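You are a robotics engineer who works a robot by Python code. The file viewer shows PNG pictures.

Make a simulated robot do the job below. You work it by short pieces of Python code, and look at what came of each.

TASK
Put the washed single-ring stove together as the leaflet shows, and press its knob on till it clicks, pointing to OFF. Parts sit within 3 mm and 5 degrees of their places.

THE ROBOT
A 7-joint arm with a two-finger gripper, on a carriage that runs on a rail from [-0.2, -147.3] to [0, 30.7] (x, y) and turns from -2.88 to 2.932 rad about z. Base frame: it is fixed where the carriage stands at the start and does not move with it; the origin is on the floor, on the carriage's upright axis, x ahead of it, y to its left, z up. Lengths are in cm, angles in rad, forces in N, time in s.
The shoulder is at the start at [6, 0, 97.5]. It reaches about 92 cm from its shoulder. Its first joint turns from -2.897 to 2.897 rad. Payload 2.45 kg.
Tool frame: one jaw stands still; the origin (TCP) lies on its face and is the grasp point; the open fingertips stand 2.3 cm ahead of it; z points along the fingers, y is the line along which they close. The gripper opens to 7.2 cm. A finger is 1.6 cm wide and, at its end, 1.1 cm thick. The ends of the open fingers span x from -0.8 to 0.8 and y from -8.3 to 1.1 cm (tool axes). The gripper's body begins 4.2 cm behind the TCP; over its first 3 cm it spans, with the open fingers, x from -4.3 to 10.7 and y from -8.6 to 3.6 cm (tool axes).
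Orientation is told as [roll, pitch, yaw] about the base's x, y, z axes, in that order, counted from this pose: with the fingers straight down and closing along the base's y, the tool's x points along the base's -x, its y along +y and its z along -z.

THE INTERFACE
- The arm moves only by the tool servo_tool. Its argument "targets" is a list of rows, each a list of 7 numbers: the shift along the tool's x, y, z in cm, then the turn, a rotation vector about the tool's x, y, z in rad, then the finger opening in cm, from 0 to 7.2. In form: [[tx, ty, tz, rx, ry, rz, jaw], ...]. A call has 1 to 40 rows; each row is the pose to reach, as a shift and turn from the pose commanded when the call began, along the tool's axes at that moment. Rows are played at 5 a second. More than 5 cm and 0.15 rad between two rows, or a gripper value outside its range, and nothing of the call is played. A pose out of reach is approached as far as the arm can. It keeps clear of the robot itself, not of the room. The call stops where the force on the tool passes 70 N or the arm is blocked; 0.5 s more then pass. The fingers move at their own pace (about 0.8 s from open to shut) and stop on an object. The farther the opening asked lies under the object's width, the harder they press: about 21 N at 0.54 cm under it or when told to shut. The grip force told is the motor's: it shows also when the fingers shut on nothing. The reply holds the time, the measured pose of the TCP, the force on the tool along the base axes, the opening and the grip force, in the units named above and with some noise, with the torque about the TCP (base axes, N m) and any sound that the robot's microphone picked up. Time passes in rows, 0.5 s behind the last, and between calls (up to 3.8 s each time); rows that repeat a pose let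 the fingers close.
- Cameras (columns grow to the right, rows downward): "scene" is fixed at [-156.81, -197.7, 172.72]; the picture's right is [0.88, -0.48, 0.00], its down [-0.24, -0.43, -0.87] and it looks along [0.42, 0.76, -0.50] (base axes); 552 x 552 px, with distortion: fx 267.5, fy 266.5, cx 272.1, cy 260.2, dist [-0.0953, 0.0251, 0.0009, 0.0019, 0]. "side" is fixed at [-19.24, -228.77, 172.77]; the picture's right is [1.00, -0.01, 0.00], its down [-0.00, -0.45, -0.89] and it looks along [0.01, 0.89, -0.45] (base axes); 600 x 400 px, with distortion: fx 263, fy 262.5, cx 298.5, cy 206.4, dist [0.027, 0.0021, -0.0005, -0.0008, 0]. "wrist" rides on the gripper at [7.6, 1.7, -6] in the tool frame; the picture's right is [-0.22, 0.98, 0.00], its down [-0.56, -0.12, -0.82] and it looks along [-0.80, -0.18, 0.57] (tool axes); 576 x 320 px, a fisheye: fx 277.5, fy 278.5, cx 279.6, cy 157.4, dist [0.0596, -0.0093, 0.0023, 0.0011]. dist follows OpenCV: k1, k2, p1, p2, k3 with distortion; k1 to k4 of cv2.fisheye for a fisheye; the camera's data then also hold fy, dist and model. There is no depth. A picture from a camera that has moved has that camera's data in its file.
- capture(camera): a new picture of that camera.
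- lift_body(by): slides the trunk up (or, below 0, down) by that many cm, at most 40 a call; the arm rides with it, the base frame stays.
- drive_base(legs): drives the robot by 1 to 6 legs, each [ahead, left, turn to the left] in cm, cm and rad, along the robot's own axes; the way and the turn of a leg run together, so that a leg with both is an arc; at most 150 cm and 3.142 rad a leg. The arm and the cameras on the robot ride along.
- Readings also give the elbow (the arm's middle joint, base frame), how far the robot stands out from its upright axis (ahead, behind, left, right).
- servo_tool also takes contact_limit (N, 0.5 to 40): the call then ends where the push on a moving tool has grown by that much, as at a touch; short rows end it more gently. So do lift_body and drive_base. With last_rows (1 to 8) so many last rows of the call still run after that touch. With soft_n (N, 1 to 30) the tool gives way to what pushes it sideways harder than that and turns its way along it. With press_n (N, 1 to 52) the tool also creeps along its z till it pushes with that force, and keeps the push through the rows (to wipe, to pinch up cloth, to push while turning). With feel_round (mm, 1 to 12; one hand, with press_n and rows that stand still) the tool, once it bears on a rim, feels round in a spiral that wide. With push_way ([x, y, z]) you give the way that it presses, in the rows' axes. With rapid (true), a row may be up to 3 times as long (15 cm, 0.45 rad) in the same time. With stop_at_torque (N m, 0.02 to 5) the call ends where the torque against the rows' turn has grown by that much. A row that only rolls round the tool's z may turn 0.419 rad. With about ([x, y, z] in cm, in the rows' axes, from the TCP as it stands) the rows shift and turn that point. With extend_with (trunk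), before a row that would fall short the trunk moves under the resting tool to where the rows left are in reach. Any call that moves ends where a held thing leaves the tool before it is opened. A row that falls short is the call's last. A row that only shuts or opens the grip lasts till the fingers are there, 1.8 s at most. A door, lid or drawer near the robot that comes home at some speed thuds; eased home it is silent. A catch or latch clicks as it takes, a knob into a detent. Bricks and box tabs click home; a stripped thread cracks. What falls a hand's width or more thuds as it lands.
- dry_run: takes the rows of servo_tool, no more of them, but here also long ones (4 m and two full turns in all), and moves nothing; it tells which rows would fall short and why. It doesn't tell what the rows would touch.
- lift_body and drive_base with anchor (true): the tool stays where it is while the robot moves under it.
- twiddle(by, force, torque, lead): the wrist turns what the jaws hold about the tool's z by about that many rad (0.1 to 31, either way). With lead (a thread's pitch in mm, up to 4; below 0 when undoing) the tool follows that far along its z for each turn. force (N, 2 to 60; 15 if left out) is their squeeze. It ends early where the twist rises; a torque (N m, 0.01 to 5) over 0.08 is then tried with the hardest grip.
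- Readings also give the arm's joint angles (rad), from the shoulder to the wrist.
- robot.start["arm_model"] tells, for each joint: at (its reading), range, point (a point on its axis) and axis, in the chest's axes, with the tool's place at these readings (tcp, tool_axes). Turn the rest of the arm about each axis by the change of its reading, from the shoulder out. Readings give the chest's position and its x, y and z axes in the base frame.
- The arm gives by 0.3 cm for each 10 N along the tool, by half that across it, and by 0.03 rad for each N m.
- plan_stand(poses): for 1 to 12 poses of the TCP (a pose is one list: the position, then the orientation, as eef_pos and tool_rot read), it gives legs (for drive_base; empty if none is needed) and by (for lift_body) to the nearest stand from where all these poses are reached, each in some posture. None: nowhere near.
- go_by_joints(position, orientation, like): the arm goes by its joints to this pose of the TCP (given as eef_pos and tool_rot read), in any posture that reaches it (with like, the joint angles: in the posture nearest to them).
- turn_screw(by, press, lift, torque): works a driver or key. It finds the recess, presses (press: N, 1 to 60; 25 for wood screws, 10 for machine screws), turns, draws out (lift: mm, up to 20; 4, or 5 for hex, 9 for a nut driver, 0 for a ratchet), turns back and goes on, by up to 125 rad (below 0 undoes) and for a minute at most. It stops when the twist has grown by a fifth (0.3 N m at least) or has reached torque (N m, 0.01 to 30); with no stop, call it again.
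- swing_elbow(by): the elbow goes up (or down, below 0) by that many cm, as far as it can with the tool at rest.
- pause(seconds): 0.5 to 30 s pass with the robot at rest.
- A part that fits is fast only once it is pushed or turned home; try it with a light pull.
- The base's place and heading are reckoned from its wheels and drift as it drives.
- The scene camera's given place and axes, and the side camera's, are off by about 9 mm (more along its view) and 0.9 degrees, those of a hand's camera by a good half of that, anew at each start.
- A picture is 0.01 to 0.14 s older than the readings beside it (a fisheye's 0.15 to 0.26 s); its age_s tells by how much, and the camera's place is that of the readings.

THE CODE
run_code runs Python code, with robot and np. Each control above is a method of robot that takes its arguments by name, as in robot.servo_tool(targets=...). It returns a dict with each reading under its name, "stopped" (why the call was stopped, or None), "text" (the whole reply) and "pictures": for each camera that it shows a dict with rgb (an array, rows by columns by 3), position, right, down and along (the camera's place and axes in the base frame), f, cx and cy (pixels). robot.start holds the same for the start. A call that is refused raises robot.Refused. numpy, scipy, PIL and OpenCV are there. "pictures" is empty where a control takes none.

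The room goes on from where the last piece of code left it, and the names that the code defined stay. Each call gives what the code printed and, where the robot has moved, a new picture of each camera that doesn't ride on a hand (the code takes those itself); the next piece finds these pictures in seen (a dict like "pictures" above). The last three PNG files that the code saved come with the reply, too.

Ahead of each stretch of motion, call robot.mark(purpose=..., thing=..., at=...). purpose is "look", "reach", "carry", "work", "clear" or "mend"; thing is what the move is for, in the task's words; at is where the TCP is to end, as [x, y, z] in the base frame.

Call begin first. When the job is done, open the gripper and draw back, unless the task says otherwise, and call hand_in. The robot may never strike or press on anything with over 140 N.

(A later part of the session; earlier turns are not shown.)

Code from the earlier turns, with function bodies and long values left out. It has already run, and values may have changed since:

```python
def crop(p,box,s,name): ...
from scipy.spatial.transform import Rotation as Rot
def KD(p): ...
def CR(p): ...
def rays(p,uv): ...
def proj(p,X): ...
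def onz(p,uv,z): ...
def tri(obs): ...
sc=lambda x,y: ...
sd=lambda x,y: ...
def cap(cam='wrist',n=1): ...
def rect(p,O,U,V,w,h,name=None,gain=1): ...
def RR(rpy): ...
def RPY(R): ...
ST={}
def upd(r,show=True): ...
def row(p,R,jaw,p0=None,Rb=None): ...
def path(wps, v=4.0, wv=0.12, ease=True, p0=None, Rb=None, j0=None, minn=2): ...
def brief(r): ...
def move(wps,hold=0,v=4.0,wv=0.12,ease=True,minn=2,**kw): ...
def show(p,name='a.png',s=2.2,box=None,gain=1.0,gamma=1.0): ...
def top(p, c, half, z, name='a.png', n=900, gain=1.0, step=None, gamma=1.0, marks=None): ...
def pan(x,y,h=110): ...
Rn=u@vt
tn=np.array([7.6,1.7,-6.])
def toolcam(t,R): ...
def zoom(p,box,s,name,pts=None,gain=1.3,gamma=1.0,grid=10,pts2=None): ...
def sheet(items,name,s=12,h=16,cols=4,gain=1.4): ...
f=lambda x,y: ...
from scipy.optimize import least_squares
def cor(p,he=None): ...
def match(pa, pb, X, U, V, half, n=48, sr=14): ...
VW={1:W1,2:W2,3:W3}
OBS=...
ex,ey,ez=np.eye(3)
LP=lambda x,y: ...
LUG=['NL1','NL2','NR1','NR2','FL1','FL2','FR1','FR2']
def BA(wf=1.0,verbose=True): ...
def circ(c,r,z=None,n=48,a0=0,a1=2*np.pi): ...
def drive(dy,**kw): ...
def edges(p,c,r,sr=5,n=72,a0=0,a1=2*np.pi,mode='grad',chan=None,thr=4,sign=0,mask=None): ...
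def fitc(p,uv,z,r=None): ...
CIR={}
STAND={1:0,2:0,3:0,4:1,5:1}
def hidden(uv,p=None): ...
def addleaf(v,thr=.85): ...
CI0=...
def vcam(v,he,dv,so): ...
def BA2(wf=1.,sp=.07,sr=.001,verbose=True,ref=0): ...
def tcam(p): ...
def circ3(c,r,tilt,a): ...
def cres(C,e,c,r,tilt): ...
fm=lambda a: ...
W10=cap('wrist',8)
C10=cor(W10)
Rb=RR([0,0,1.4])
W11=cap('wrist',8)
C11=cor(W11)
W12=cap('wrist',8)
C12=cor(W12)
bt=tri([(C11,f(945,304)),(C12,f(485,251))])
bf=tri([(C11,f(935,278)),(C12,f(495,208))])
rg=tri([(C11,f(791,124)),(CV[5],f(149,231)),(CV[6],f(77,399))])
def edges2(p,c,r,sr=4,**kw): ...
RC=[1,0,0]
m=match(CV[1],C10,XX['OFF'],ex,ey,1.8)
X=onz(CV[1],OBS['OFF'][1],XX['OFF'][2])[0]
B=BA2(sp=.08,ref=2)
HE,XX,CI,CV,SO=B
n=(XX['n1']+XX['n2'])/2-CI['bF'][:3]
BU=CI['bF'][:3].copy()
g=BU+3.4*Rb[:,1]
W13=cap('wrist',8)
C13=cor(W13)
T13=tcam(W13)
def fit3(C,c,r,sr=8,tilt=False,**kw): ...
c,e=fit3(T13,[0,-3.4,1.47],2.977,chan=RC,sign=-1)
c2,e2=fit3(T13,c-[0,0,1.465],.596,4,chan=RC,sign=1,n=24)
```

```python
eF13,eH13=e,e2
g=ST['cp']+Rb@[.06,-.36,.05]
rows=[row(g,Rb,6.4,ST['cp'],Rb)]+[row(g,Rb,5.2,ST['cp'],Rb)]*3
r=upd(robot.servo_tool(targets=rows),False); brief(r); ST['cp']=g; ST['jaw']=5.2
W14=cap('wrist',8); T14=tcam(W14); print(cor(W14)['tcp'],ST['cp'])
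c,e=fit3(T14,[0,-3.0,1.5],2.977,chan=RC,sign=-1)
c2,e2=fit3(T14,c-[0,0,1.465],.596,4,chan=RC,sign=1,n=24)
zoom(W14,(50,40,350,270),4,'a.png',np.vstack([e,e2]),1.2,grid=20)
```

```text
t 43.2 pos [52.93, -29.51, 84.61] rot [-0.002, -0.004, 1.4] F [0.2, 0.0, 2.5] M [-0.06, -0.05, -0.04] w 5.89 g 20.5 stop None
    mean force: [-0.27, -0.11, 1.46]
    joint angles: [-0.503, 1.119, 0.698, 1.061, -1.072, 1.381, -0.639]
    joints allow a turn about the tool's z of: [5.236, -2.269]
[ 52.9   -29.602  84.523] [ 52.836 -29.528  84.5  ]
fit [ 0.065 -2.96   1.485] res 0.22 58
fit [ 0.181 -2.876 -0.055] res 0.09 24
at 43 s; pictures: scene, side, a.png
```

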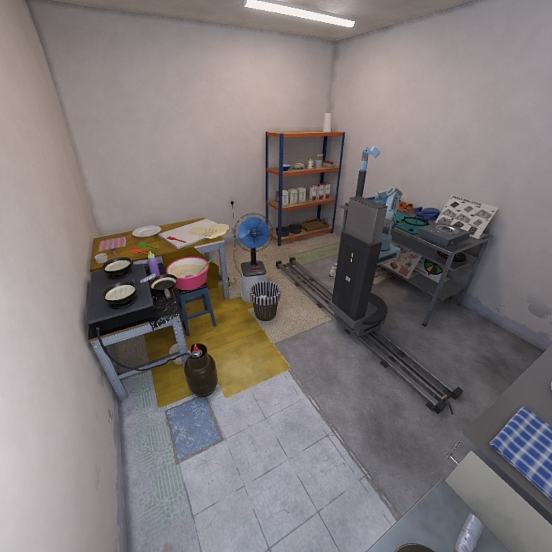

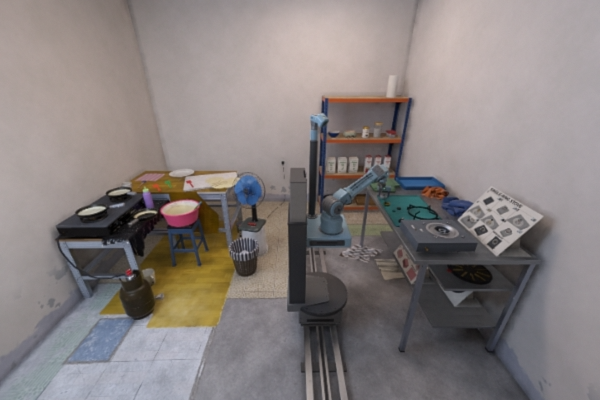

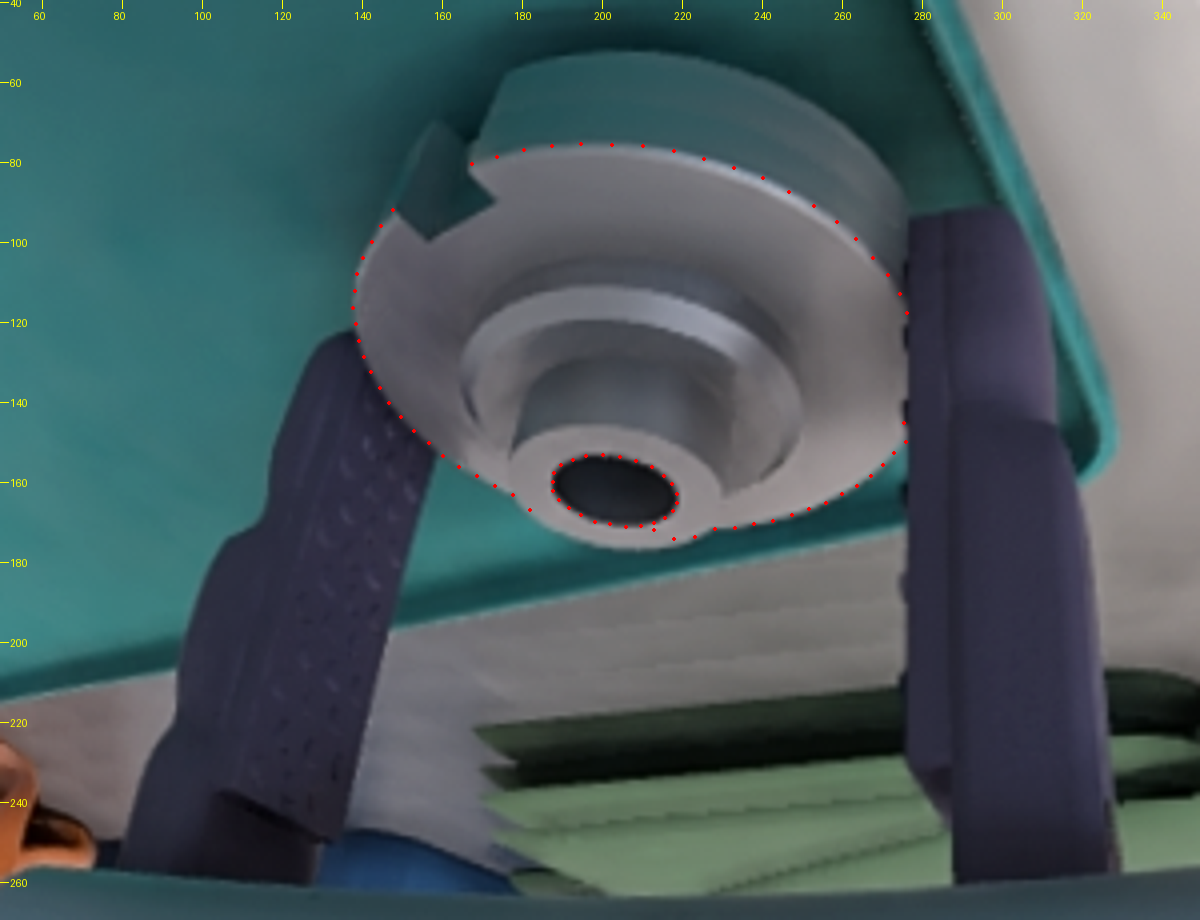

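```python
bT=c.copy()
nt=onz(T14,[(173.4,89.8),(156.4,99.7),(166.5,81.4),(148.2,92.2)],bT[2])-bT; print(nt)
an=np.arctan2(nt.mean(0)[1],nt.mean(0)[0]); print(np.degrees(an))
SC=CI['sockO'][:3].copy(); d=XX['ign']-SC; ai=np.arctan2(d[1],d[0]); print(np.degrees(ai))
# tool angle a -> base azimuth = yaw+pi-a
yawb=(ai-np.pi+an+np.pi)%(2*np.pi)-np.pi; print(yawb)
Rp=RR([0,0,yawb]); h=SC-Rp@[bT[0],bT[1],0]; h[2]=95.7
robot.mark(purpose='carry',thing='burner',at=[h[0],h[1],90.2])
p0=ST['cp']
r=move([(p0+[0,-.5,5],Rb,5.2),([58,-52,95.5],RR([0,0,1.35]),5.2),(h+[-3,10,.6],Rp,5.2),(h,Rp,5.2)])
W15=cap('wrist',8); C15=cor(W15); T15=tcam(W15); print(C15['tcp'],RPY(C15['Rt']),ST['cp'])
c,e=fit3(T15,bT,2.977,3,chan=RC,sign=0)
zoom(W15,(0,0,576,320),2,'a.png',proj(C15,np.vstack([[XX[n] for n in LUG+['spin','ign','OFF']],circ(CI['sockO'],1.91)])),1.2,grid=50)
zoom(W15,(120,0,320,130),6,'b.png',proj(C15,np.vstack([[XX[n] for n in LUG+['spin','ign','OFF']],circ(CI['sockO'],1.91)])),1.3,grid=10)
```

```text
[[ 2.518 -0.269 -0.   ]
 [ 2.276 -1.152 -0.   ]
 [ 2.936 -0.322 -0.   ]
 [ 2.699 -1.259 -0.   ]]
-16.06012261352947
-90.14740819203786
1.2879215506193384
t 47.6 pos [69.53, -90.36, 95.87] rot [-0.001, 0.001, 1.285] F [0.1, 0.2, -0.7] M [0.01, 0.04, -0.03] w 5.89 g 20.6 stop None
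    joint angles: [0.492, 0.935, 0.67, 1.054, -1.005, 1.562, -1.649]
    joints allow a turn about the tool's z of: [6.283, -1.396]
[ 69.661 -90.288  95.644] [-0.002 -0.     1.285] [ 69.591 -90.504  95.7  ]
fit [ 0.075 -2.958  1.486] res 0.26 63
at 48 s; pictures: scene, side, a.png, b.png
```

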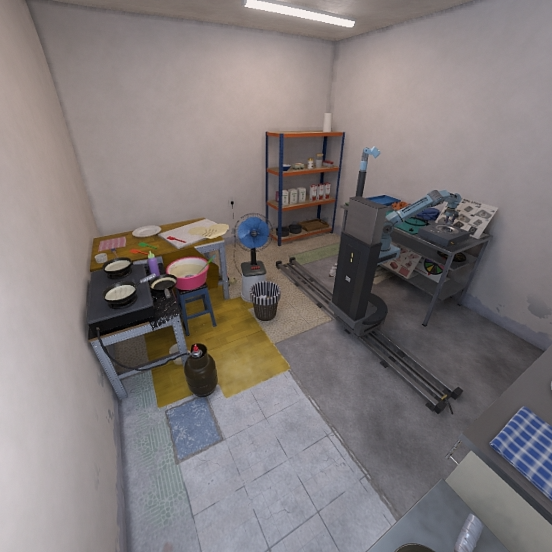

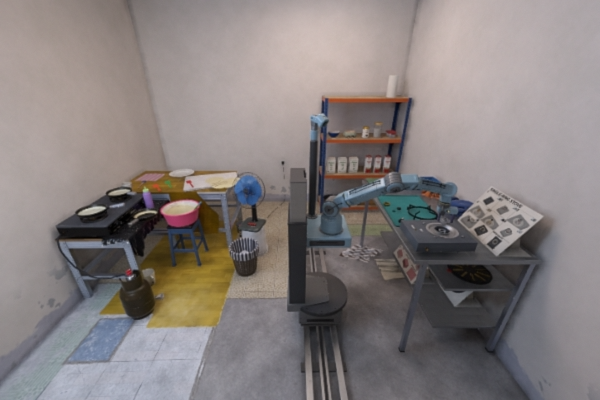

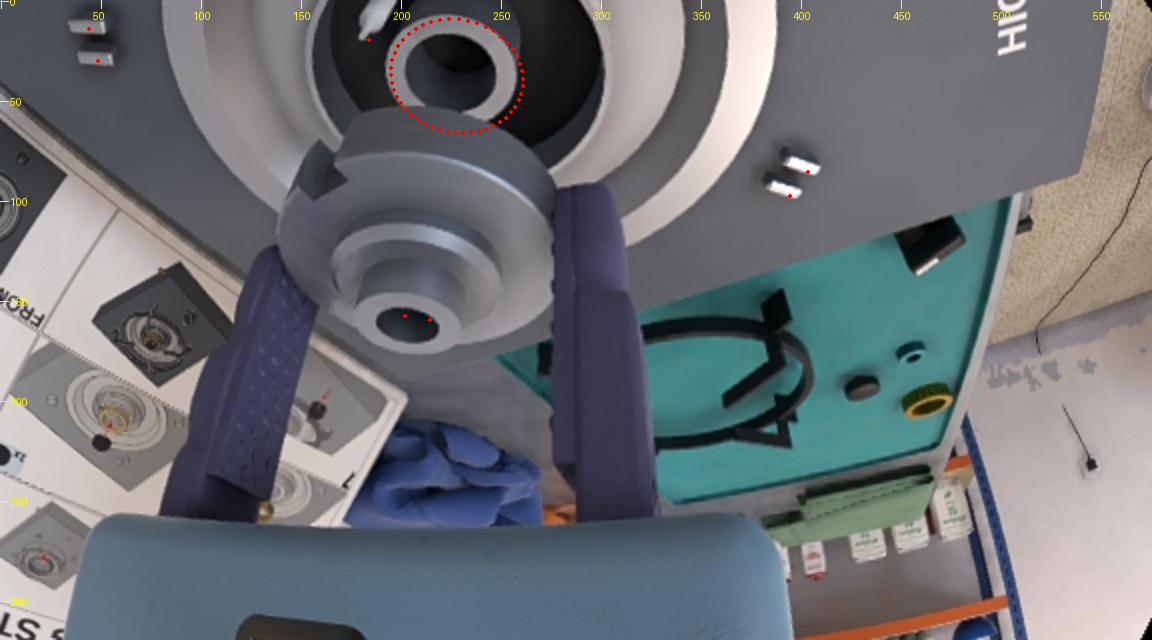

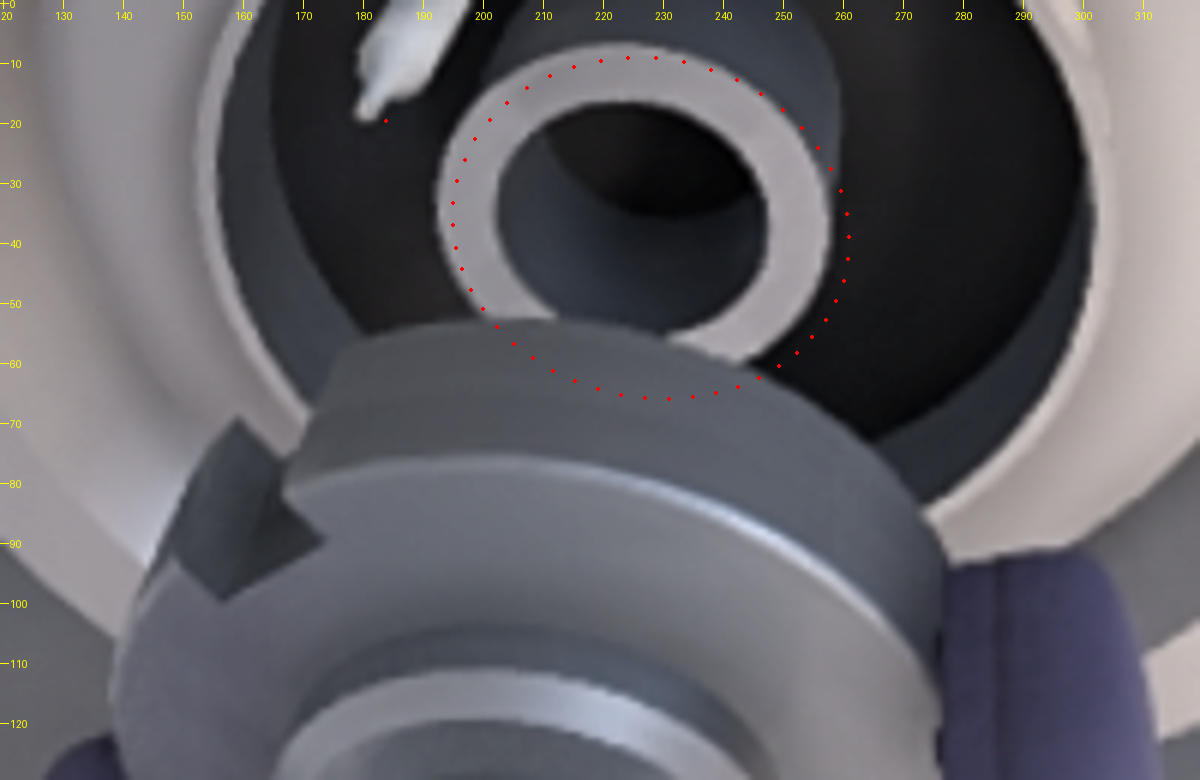

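```python
cs,eS15=fit3(T15,[.3,-3,8.4],1.909,6,sign=-1,mask=lambda a:a[1]>49+(a[0]-200)*.17)
sheet([(W15,(45,20)),(W15,(395,87)),(W15,(186,14))],'a.png',s=10,h=20,gain=1.4)
VW.update({13:W13,15:W15}); STAND.update({13:2,15:2})
CIR['sockO'][15]=eS15; CIR['bF'][13]=eF13[abs(cres(T13,eF13,np.array([0.084,-3.371,1.542]),2.977,[0,0]))<.8]; CIR['bH'][13]=eH13
CIR['rO'][15]=edges2(C15,CI['rO'][:3],2.57,3,chan=RC,sign=-1,n=24)
addleaf(15,.9)
```

```text
fit [ 0.383 -3.117  8.523] res 0.08 50
l6 15 0.98 [-0.4 -1.9]; l8 15 0.99 [-0.9 -1.4]; l9 15 0.95 [-0.5 -1.7]; l12 15 0.99 [-1.1 -1.6];
at 48 s; pictures: a.png
```

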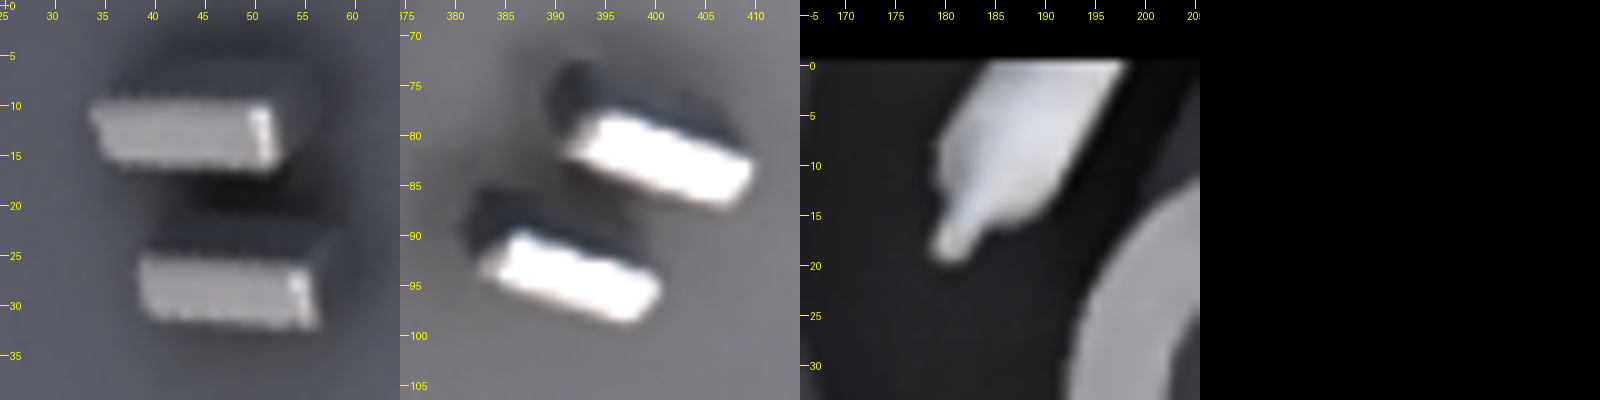

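```python
OBS['FR1'][15]=(43.3,13.0); OBS['FR2'][15]=(47.3,28.7); OBS['NL1'][15]=(400.7,82.4); OBS['NL2'][15]=(391.7,94.1); OBS['ign'][15]=(180.4,18.2)
B=BA2(sp=.09,sr=.0015,ref=2)
HE,XX,CI,CV,SO=B; CI0.update({k:list(v) for k,v in CI.items()})
def intool(c,X):
    T=toolcam(tn+HE[:3],Rn@Rot.from_rotvec(HE[3:]).as_matrix()); return (np.array(X)-c['position'])@CR(c)@CR(T).T+T['position']
T15=tcam(W15); T14=tcam(W14)
bT,e=fit3(T14,bT,CI['bF'][3],3,chan=RC,sign=-1,mask=lambda a:a[0]>274 or (a[1]>160 and 175<a[0]<232))
nt=onz(T14,[(173.4,89.8),(156.4,99.7),(166.5,81.4),(148.2,92.2)],bT[2])-bT; print('notch',np.degrees(np.arctan2(nt.mean(0)[1],nt.mean(0)[0])))
s_=intool(CV[15],CI['sockO'][:3]); i_=intool(CV[15],XX['ign']); print('sock',s_,'ign',i_,np.degrees(np.arctan2(*(i_-s_)[[1,0]])),'up',intool(CV[15],CI['sockO'][:3]+ez)-s_)
```

```text
he [0.174 0.034 0.264] [1.474 0.842 2.339] [-3.121  0.001  0.07   0.756] sd [0.037 0.026 0.07 ] [0.855 1.33  0.919] cost 191.95879406439502 max 14.534249452296228
so [[-0.068 -0.021 -0.001]
 [ 0.069  0.087 -0.002]
 [-0.    -0.     0.   ]]
[[ 1.    -0.141 -0.001 -0.065 -1.3    0.844 -0.351]
 [ 2.     0.055  0.095  0.017  0.545 -0.693  0.239]
 [ 3.     0.059 -0.094  0.057  1.143 -1.471  0.392]
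 [ 4.    -0.022  0.124  0.077 -0.477 -0.46  -0.544]
 [ 5.    -0.045  0.025 -0.044  0.171  0.79   1.101]
 [ 6.     0.069 -0.045 -0.105  1.078  0.644  1.005]
 [ 7.     0.003 -0.092 -0.06   0.35  -1.008 -0.907]
 [ 8.     0.07   0.026 -0.126  0.368 -0.35   0.715]
 [ 9.     0.007  0.001  0.046 -0.107  0.927  0.179]
 [10.     0.068 -0.069  0.007 -0.249 -0.482 -0.016]
 [11.    -0.031 -0.003 -0.013 -0.323  0.46   0.072]
 [12.    -0.032 -0.122  0.039 -0.354  0.112 -0.135]
 [13.     0.037  0.081  0.017 -0.641  0.397  0.062]
 [15.    -0.138  0.071  0.157  0.796 -0.537 -0.679]]
trayO [ 75.707 -35.219  81.814   9.022]
trayI [ 75.693 -35.199  82.023   4.178]
well [ 72.387 -91.431  87.33    8.007]
cap [ 61.872 -49.541  81.815   1.574]
sockO [ 72.453 -91.444  87.272   1.912]
bF [ 55.83  -30.045  83.083   2.974]
bH [ 55.824 -30.04   84.524   0.6  ]
rO [ 55.193 -40.97   81.677   2.568]
rI [ 55.196 -40.97   81.678   1.798]
NL1 [ 64.061 -83.835  87.984]
NL2 [ 64.855 -83.041  87.978]
NR1 [ 64.031 -98.987  87.986]
NR2 [ 64.767 -99.788  87.985]
FL1 [ 80.074 -83.073  87.987]
FL2 [ 80.851 -83.849  87.984]
FR1 [ 79.998 -99.836  87.994]
FR2 [ 80.788 -99.048  87.986]
spin [ 56.122 -91.39   88.547]
OFF [ 59.465 -91.461  87.419]
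ign [ 72.45  -94.401  89.632]
n1 [ 55.675 -32.56   83.049]
n2 [ 56.587 -32.474  83.069]
fit [ 0.062 -2.959  1.492] res 0.19 48
notch -16.150563639014536
sock [ 0.364 -3.132  8.543] ign [ 3.199 -3.969  6.181] -16.447879426875243 up [-0.001 -0.002 -1.   ]
at 48 s; pictures: none, as the robot has not moved
```

```python
def handmask(a,jaw_u=60): return a[1]>250 or (jaw_u<a[0]<335 and a[1]>88 and a[0]>jaw_u+(250-a[1])*.35)
bm=lambda a: handmask(a) or (132<a[0]<282 and a[1]>46 and np.hypot((a[0]-208)/78,(a[1]-115)/70)<1.02)
c=CV[15]
eo=edges2(c,[72.45,-91.44,87.55],9.02,4,sign=-1,mask=bm,n=120); ei=edges2(c,[72.45,-91.44,87.7],4.18,3,sign=1,mask=bm,n=90)
s=least_squares(lambda x:np.r_[cres(c,eo,x[:3],9.022,[0,0]),cres(c,ei,np.r_[x[:2],x[3]],x[4],[0,0])],[72.4,-91.4,87.55,87.7,4.18],loss='soft_l1',f_scale=.3); print('tray',s.x,np.median(abs(s.fun)),len(eo),len(ei)); TRAY=s.x
def locate(W,mask,refs=((15,'FR1','FR2'),(15,'NL1','NL2')),extra=(),sr=7,name='a.png'):
    c=cor(W); c0=c; x=np.zeros(6)
    def cam(x):
        q=dict(c0); C=Rot.from_rotvec(x[3:]).as_matrix()@CR(c0); q.update(position=c0['position']+x[:3],right=C[:,0],down=C[:,1],along=C[:,2]); return q
    cs=[(TRAY[:3],9.022,-1,None),(np.r_[TRAY[:2],TRAY[3]],TRAY[4],1,None)]+list(extra)
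    for s_ in (sr,2.5):
        E=[edges(c,cc,r,s_,n=100,sign=sg,chan=ch,mask=mask) for cc,r,sg,ch in cs]; Pm=[]
        for v,a,b in refs:
            X=(XX[a]+XX[b])/2; uv=proj(c,X)[0]
            if 10<uv[0]<566 and 10<uv[1]<310 and not mask(uv):
                m=match(CV[v],c,X,ex,ey,1.0 if a!='OFF' else 1.8)
                if m and m[2]>.75: Pm.append((X,m[1]))
        def res(x):
            q=cam(x); return np.concatenate([cres(q,e,cc,r,[0,0])/(.25*np.sqrt(max(1,len(e)/8))) for e,(cc,r,_,_) in zip(E,cs) if len(e)]+[(proj(q,X)[0]-uv)/.3 for X,uv in Pm]+[x[:3]/.2,x[3:]/.0015])
        s=least_squares(res,x,loss='soft_l1',x_scale='jac'); x=s.x; c=cam(x)
    print('loc',x[:3],x[3:]*1000,'cost %.1f'%s.cost,[len(e) for e in E],len(Pm),'sd',np.sqrt(np.diag(np.linalg.inv(s.jac.T@s.jac)))[:3],'tcp',c0['tcp']+x[:3],'cmd',ST['cp'])
    if name: zoom(W,(0,0,576,320),2,name,np.vstack([e for e in E if len(e)]+[uv[None] for _,uv in Pm]),1.2,grid=50,pts2=proj(c,[XX['ign'],XX['spin']]+[XX[n] for n in LUG]))
    return c
g=ST['cp']+Rp@[.27,-.16,0]; g[2]=92.2
r=move([(g,Rp,5.2)],v=1.2,contact_limit=4)
W16=cap('wrist',8); L16=locate(W16,bm); print('sock-burner',intool(L16,CI['sockO'][:3])-bT)
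zoom(W16,(120,0,320,130),6,'b.png',proj(L16,np.vstack([[XX['ign']],circ(CI['sockO'],1.91)])),1.3,grid=10)
```

```text
tray [ 72.263 -91.335  87.538  87.709   4.185] 0.09540088178901282 34 33
t 49.4 pos [69.64, -90.79, 92.23] rot [-0.001, 0.001, 1.285] F [0.0, 0.4, -0.7] M [0.02, 0.01, 0.02] w 5.89 g 20.2 stop None
    joint angles: [0.503, 0.972, 0.663, 1.098, -0.995, 1.473, -1.599]
    joints allow a turn about the tool's z of: [6.283, -1.396]
loc [-0.046 -0.105  0.143] [-0.375  0.913 -0.879] cost 4.2 [36, 46] 2 sd [0.017 0.016 0.015] tcp [ 69.623 -90.82   92.324] cmd [ 69.669 -90.808  92.2  ]
sock-burner [-0.275  0.081  3.56 ]
at 49 s; pictures: scene, side, a.png, b.png
```

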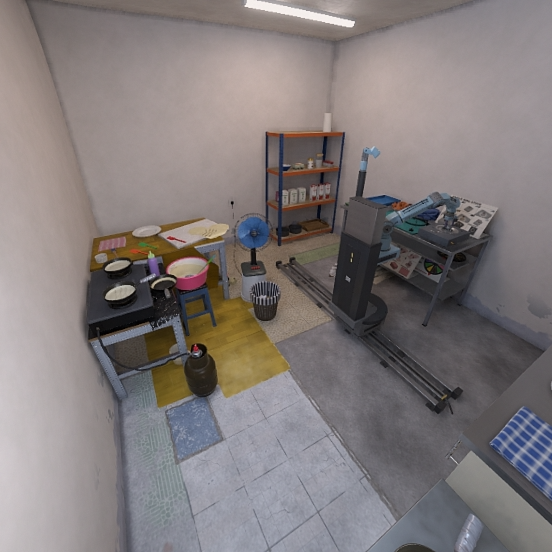

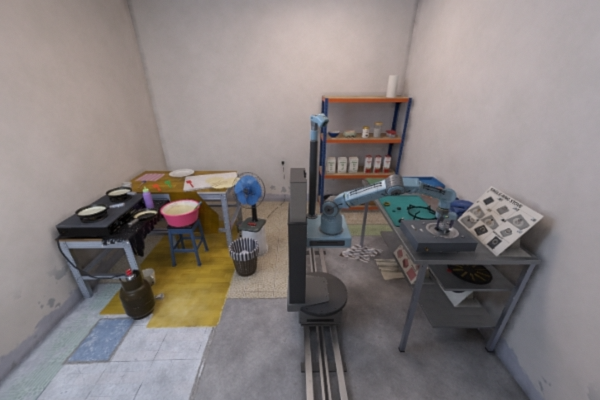

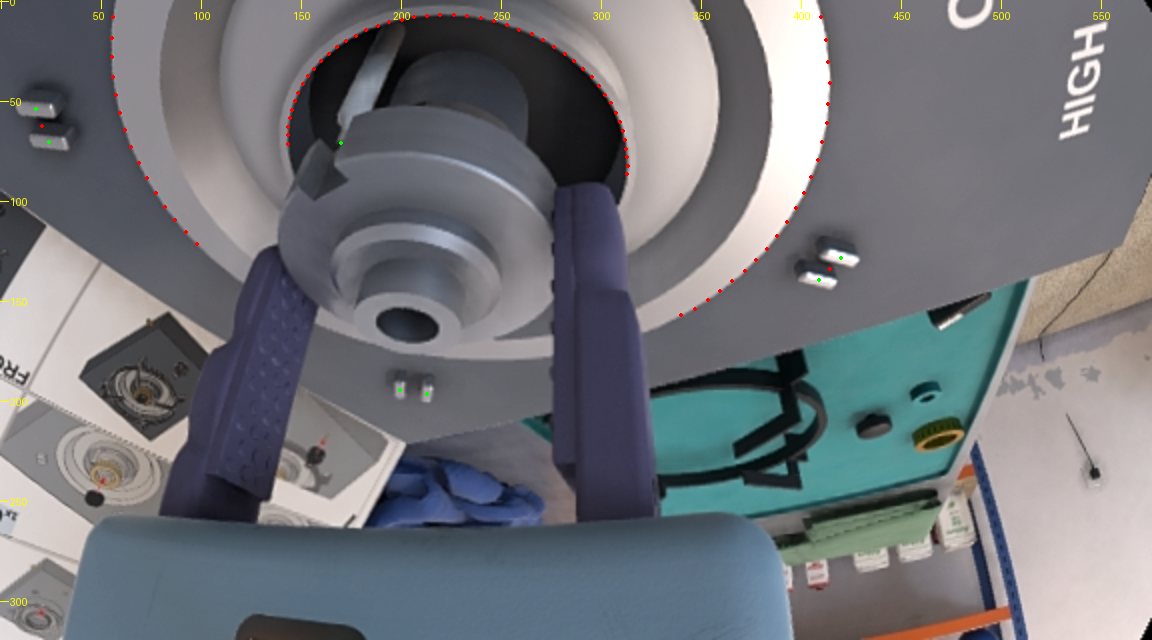

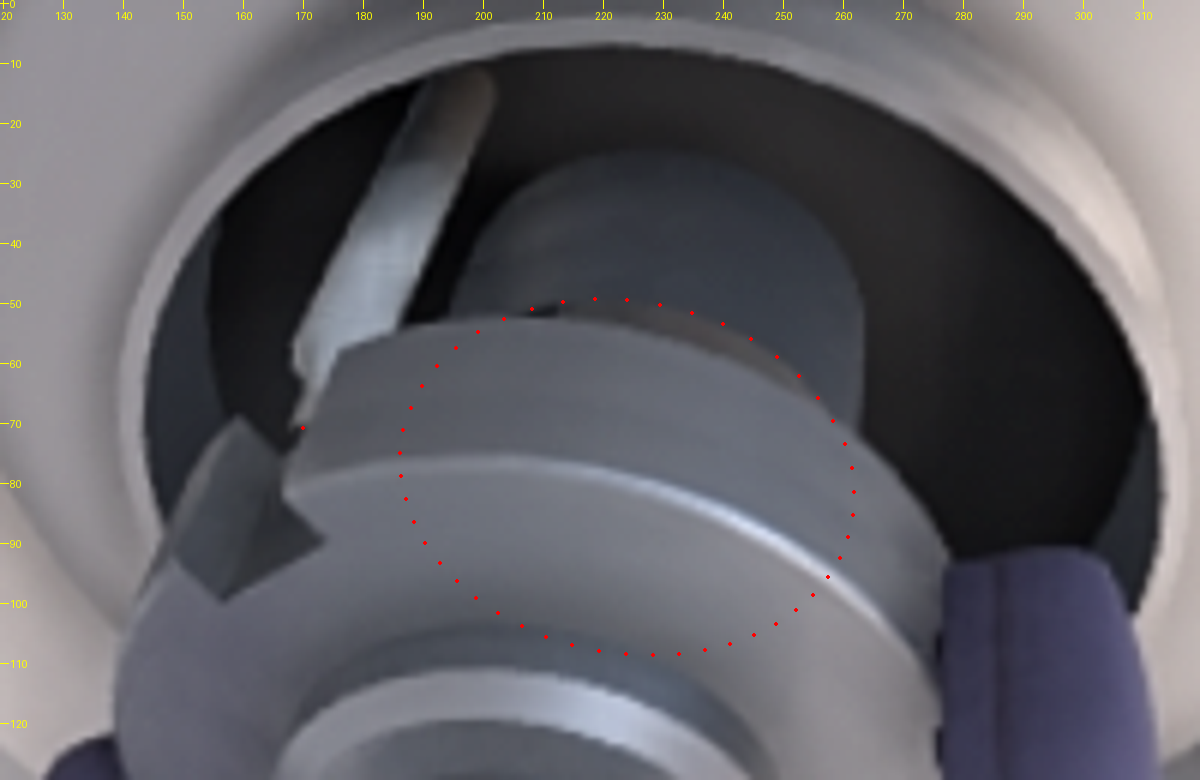

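```python
g=ST['cp']+Rp@[-.26,.08,0]; g[2]=92.05
r=move([(g,Rp,5.2)],ease=False,minn=2)
W17=cap('wrist',6); L17=locate(W17,bm,name=None); d=intool(L17,CI['sockO'][:3])-bT; print('sock-burner',d)
if np.hypot(*d[:2])<0.1:
    g=g.copy(); g[2]=89.9
    r=move([(g,Rp,5.2)],v=.35,ease=False,contact_limit=6)
    W18=cap('wrist',6); L18=locate(W18,bm); print('sock-burner',intool(L18,CI['sockO'][:3])-bT)
    zoom(W18,(100,0,340,200),5,'b.png',proj(L18,[XX['ign']]),1.3,grid=10)
```

```text
t 50.1 pos [69.69, -90.53, 92.11] rot [-0.001, 0.001, 1.285] F [-0.2, 0.9, -1.2] M [0.02, 0.03, -0.01] w 5.89 g 20.6 stop None
    joint angles: [0.499, 0.974, 0.663, 1.101, -0.993, 1.466, -1.592]
    joints allow a turn about the tool's z of: [6.283, -1.396]
loc [-0.021 -0.2    0.025] [ 0.045  2.12  -1.452] cost 5.5 [37, 45] 2 sd [0.019 0.016 0.015] tcp [ 69.648 -90.721  92.006] cmd [ 69.665 -90.536  92.05 ]
sock-burner [-0.177  0.074  3.241]
at 50 s; pictures: scene, side
```

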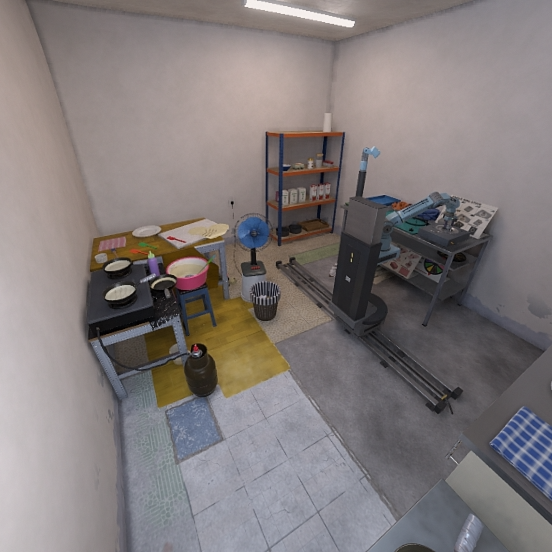

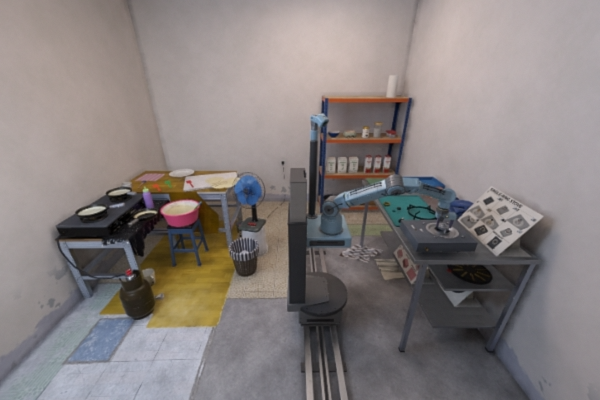

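```python
W17=cap('wrist',6); L17=locate(W17,bm,name=None); d=intool(L17,CI['sockO'][:3])-bT; print('sock-burner',d,W17['age_s'])
c=CV[10]; m10=lambda a: handmask(a,170)
eo=edges2(c,[72.4,-91.44,87.55],9.02,4,sign=-1,mask=m10,n=120); ei=edges2(c,[72.4,-91.44,87.7],4.18,3,sign=1,mask=m10,n=90)
s=least_squares(lambda x:np.r_[cres(c,eo,x[:3],9.022,[0,0]),cres(c,ei,np.r_[x[:2],x[3]],x[4],[0,0])],[72.4,-91.4,87.55,87.7,4.18],loss='soft_l1',f_scale=.3); print('tray',s.x,np.median(abs(s.fun)),len(eo),len(ei))
```

```text
loc [-0.021 -0.199  0.026] [ 0.03   2.108 -1.473] cost 5.6 [37, 45] 2 sd [0.019 0.016 0.015] tcp [ 69.647 -90.721  92.006] cmd [ 69.665 -90.536  92.05 ]
sock-burner [-0.177  0.074  3.241] 0.191
tray [ 72.271 -91.357  87.537  87.688   4.192] 0.09273991917090686 61 72
at 50 s; pictures: none, as the robot has not moved
```

```python
g=ST['cp']+Rp@[-.16,.07,0]; g[2]=91.95; g2=g.copy(); g2[2]=89.9
r=move([(g,Rp,5.2),(g2,Rp,5.2)],v=.25,ease=False,contact_limit=5)
W18=cap('wrist',6); L18=locate(W18,bm); print('sock-burner',intool(L18,CI['sockO'][:3])-bT)
zoom(W18,(100,0,340,200),5,'b.png',proj(L18,[XX['ign']]),1.3,grid=10)
fit3(tcam(W18),bT-[0,0,1.5],.6,4,chan=RC,sign=1,n=24); fit3(T14,bT-[0,0,1.5],.6,4,chan=RC,sign=1,n=24);
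```

```text
t 53.1 pos [69.6, -90.52, 90.32] rot [-0.003, 0.001, 1.285] F [0.0, -1.6, 1.1] M [0.02, 0.07, 0.03] w 5.89 g 20.6 stop stopped in row 11: the force on the tool changed by as much as was asked; the commanded pose now lies on the row's line, as far along as the tool got
    joint angles: [0.513, 0.998, 0.689, 1.126, -1.021, 1.431, -1.552]
    joints allow a turn about the tool's z of: [6.283, -1.396]
    stopped in row 11: the force on the tool changed by as much as was asked; the commanded pose now lies on the row's line, as far along as the tool got
loc [-0.035 -0.106  0.063] [-0.095  1.044 -0.291] cost 4.0 [41, 37] 1 sd [0.014 0.013 0.012] tcp [ 69.651 -90.501  90.138] cmd [ 69.6  -90.52  90.32]
sock-burner [0.042 0.009 1.378]
fit [ 0.137 -2.904 -0.021] res 0.08 24
fit [ 0.117 -2.914 -0.004] res 0.13 24
at 53 s; pictures: scene, side, a.png, b.png
```

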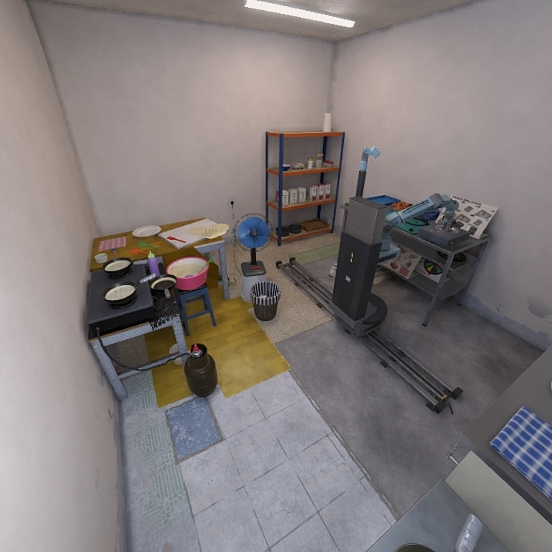

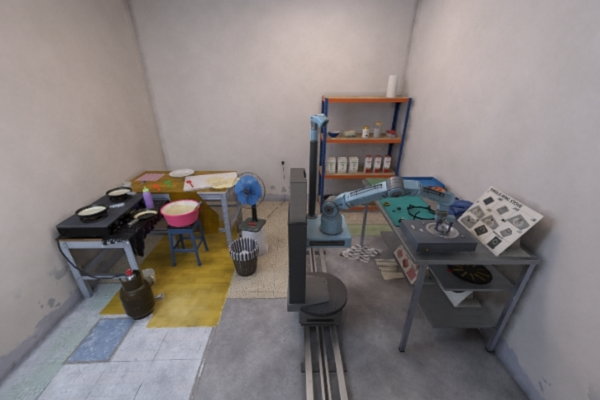

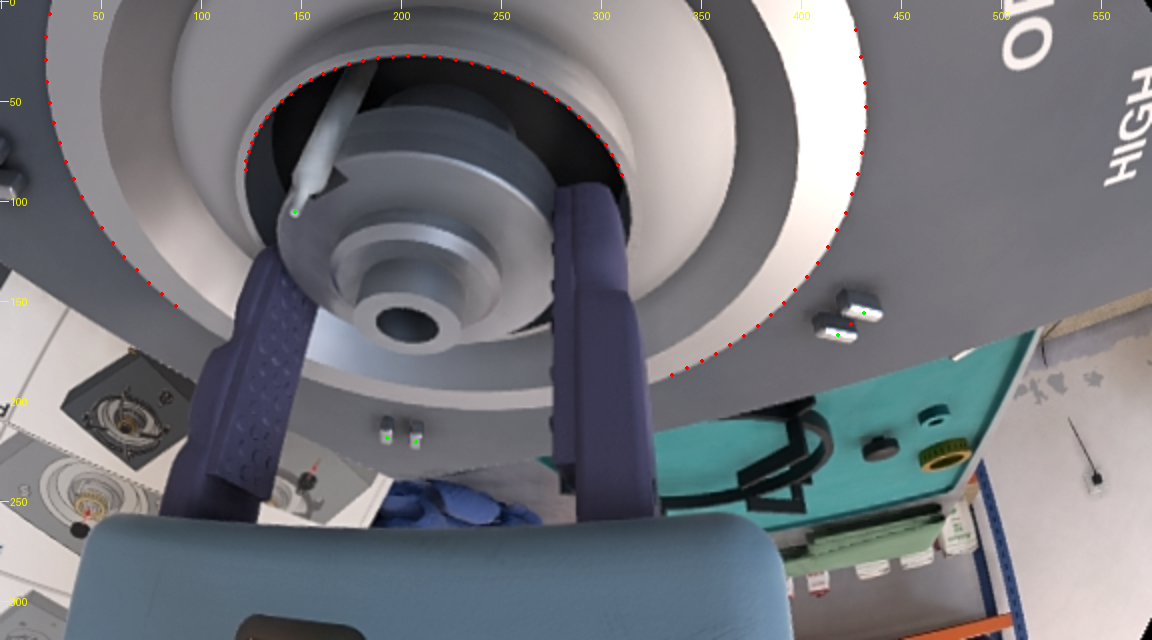

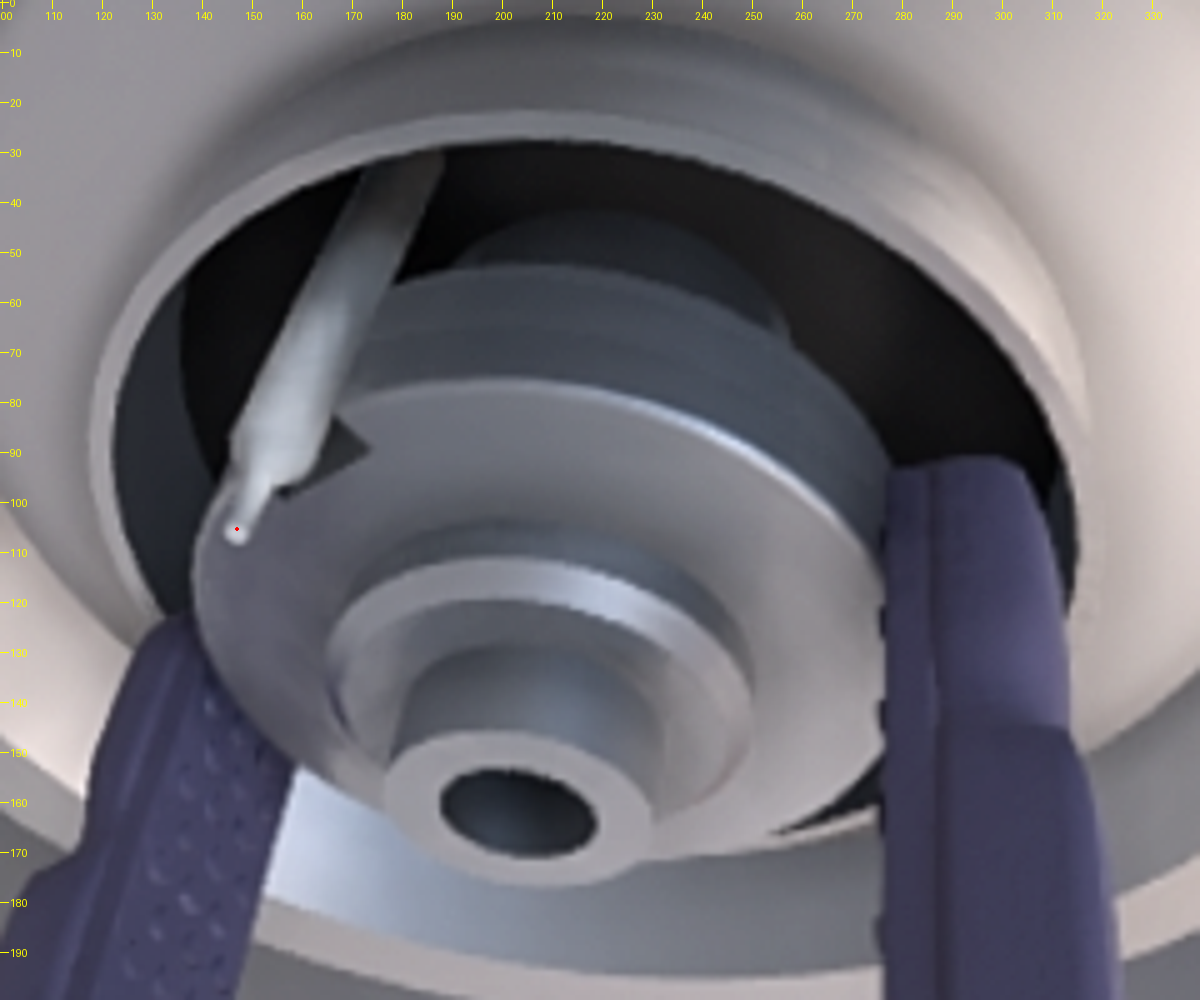

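```python
def release(jaw,wps,pre=2,up0=.05,v=4.0,wv=.12,**kw):
    p0,Rb_=ST['cp'].copy(),ST['cR']
    rows=[row(p0+[0,0,up0],Rb_,jaw,p0,Rb_)]*pre+[row(p0+Rb_@[0,.15,-.35],Rb_,jaw,p0,Rb_),row(p0+Rb_@[0,.2,-1.2],Rb_,jaw,p0,Rb_)]
    p1=p0+Rb_@[0,.2,-1.2]
    for a in path(wps,v,wv,p0=p1,Rb=Rb_,j0=jaw): rows.append([a[0],a[1]+.2,a[2]-1.2,*a[3:]])
    r=upd(robot.servo_tool(targets=rows,**kw),False); brief(r); ST['cp']=np.array(wps[-1][0],float); ST['cR']=wps[-1][1]; ST['jaw']=wps[-1][2]; return r
ST['cp']=np.array([g2[0],g2[1],90.15]); ST['cR']=Rp
RG_=CI['rO'][:3].copy(); g=RG_+3.05*Rp[:,1]; g[2]=82.9
robot.mark(purpose='clear',thing='burner',at=list(ST['cp']+[-.6,1,5]))
r=release(6.35,[(ST['cp']+[-.6,1,5],Rp,6.35)])
W19=cap('wrist',6)
robot.mark(purpose='reach',thing='brass ring',at=list(g))
r=move([([57,-56,94],Rp,6.3),(g+[0,-.3,4],Rp,6.3),(g,Rp,6.3)])
W20=cap('wrist',8); T20=tcam(W20); print(cor(W20)['tcp'],ST['cp'])
c,e=fit3(T20,[0,-3.05,1.22],2.568,chan=[1,0,-1],sign=-1); c2,e2=fit3(T20,c,1.798,4,chan=[1,0,-1],sign=1)
zoom(W20,(50,40,350,270),4,'a.png',np.vstack([e,e2]),1.2,grid=20); show(W19,'b.png',gain=1.2)
```

```text
t 55.2 pos [69.09, -89.29, 95.22] rot [-0.003, 0.001, 1.285] F [-0.9, -0.1, -0.2] M [-0.01, 0.01, -0.03] w 6.39 g 0.0 stop None
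    joint angles: [0.501, 0.923, 0.689, 1.114, -1.004, 1.52, -1.595]
    joints allow a turn about the tool's z of: [6.283, -1.396]
t 59.0 pos [52.08, -40.3, 83.52] rot [-0.003, 0.001, 1.283] F [-1.1, -1.3, 13.4] M [-0.09, 0.12, 0.02] w 6.39 g 0.1 stop None
    joint angles: [-0.276, 0.969, 0.703, 1.484, -1.018, 1.119, -0.405]
    joints allow a turn about the tool's z of: [5.585, -2.618]
[ 52.153 -40.31   83.445] [ 52.264 -40.119  82.9  ]
fit [-0.224 -3.12   1.811] res 0.06 72
fit [-0.163 -3.09   1.756] res 0.09 72
at 59 s; pictures: scene, side, a.png, b.png
```

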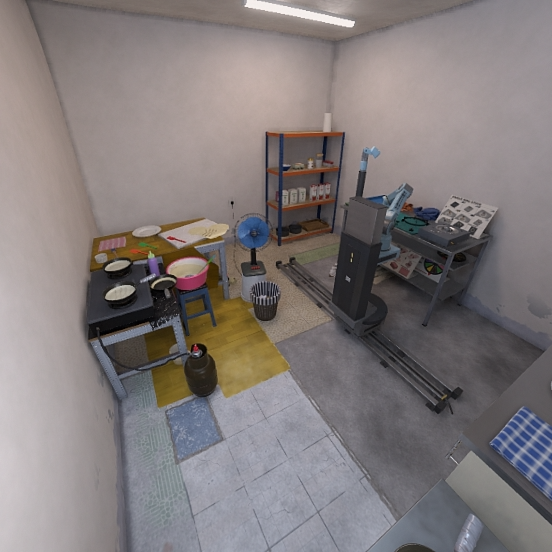

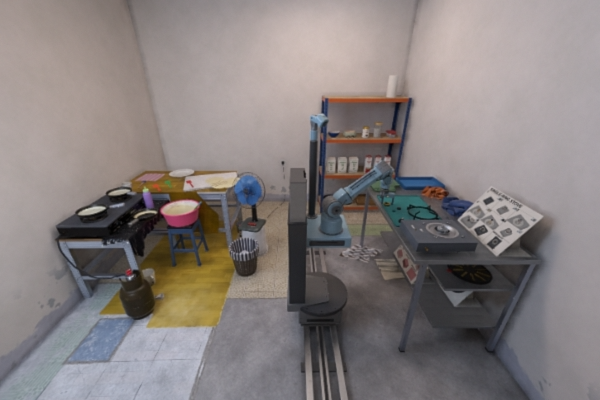

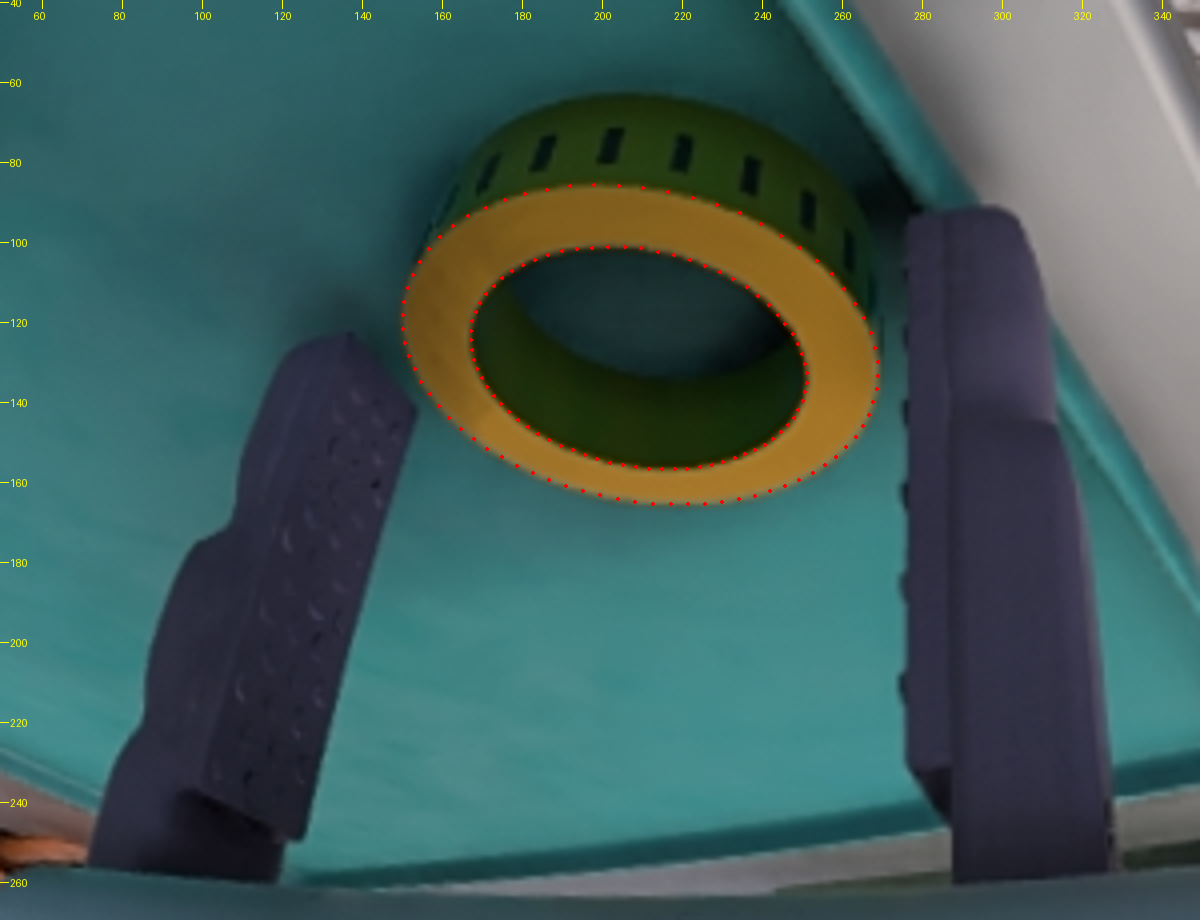

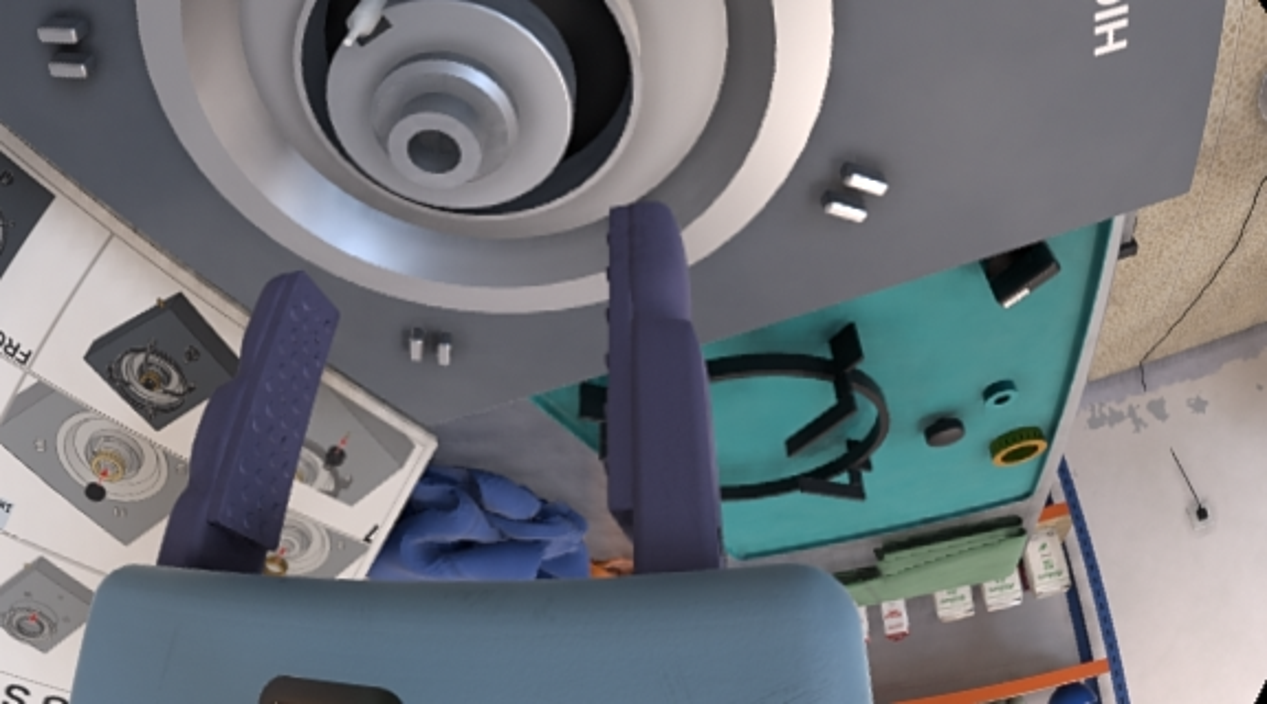

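```python
C20=cor(W20)
top(C20,(53,-40),6,81.1,'a.png',gain=1.5)
top(CV[11],(53,-40),6,81.1,'b.png',gain=1.5)
top(CV[11],(53,-40),6,80.08,'c.png',gain=1.5)
```

```text
at 59 s; pictures: a.png, b.png, c.png
```

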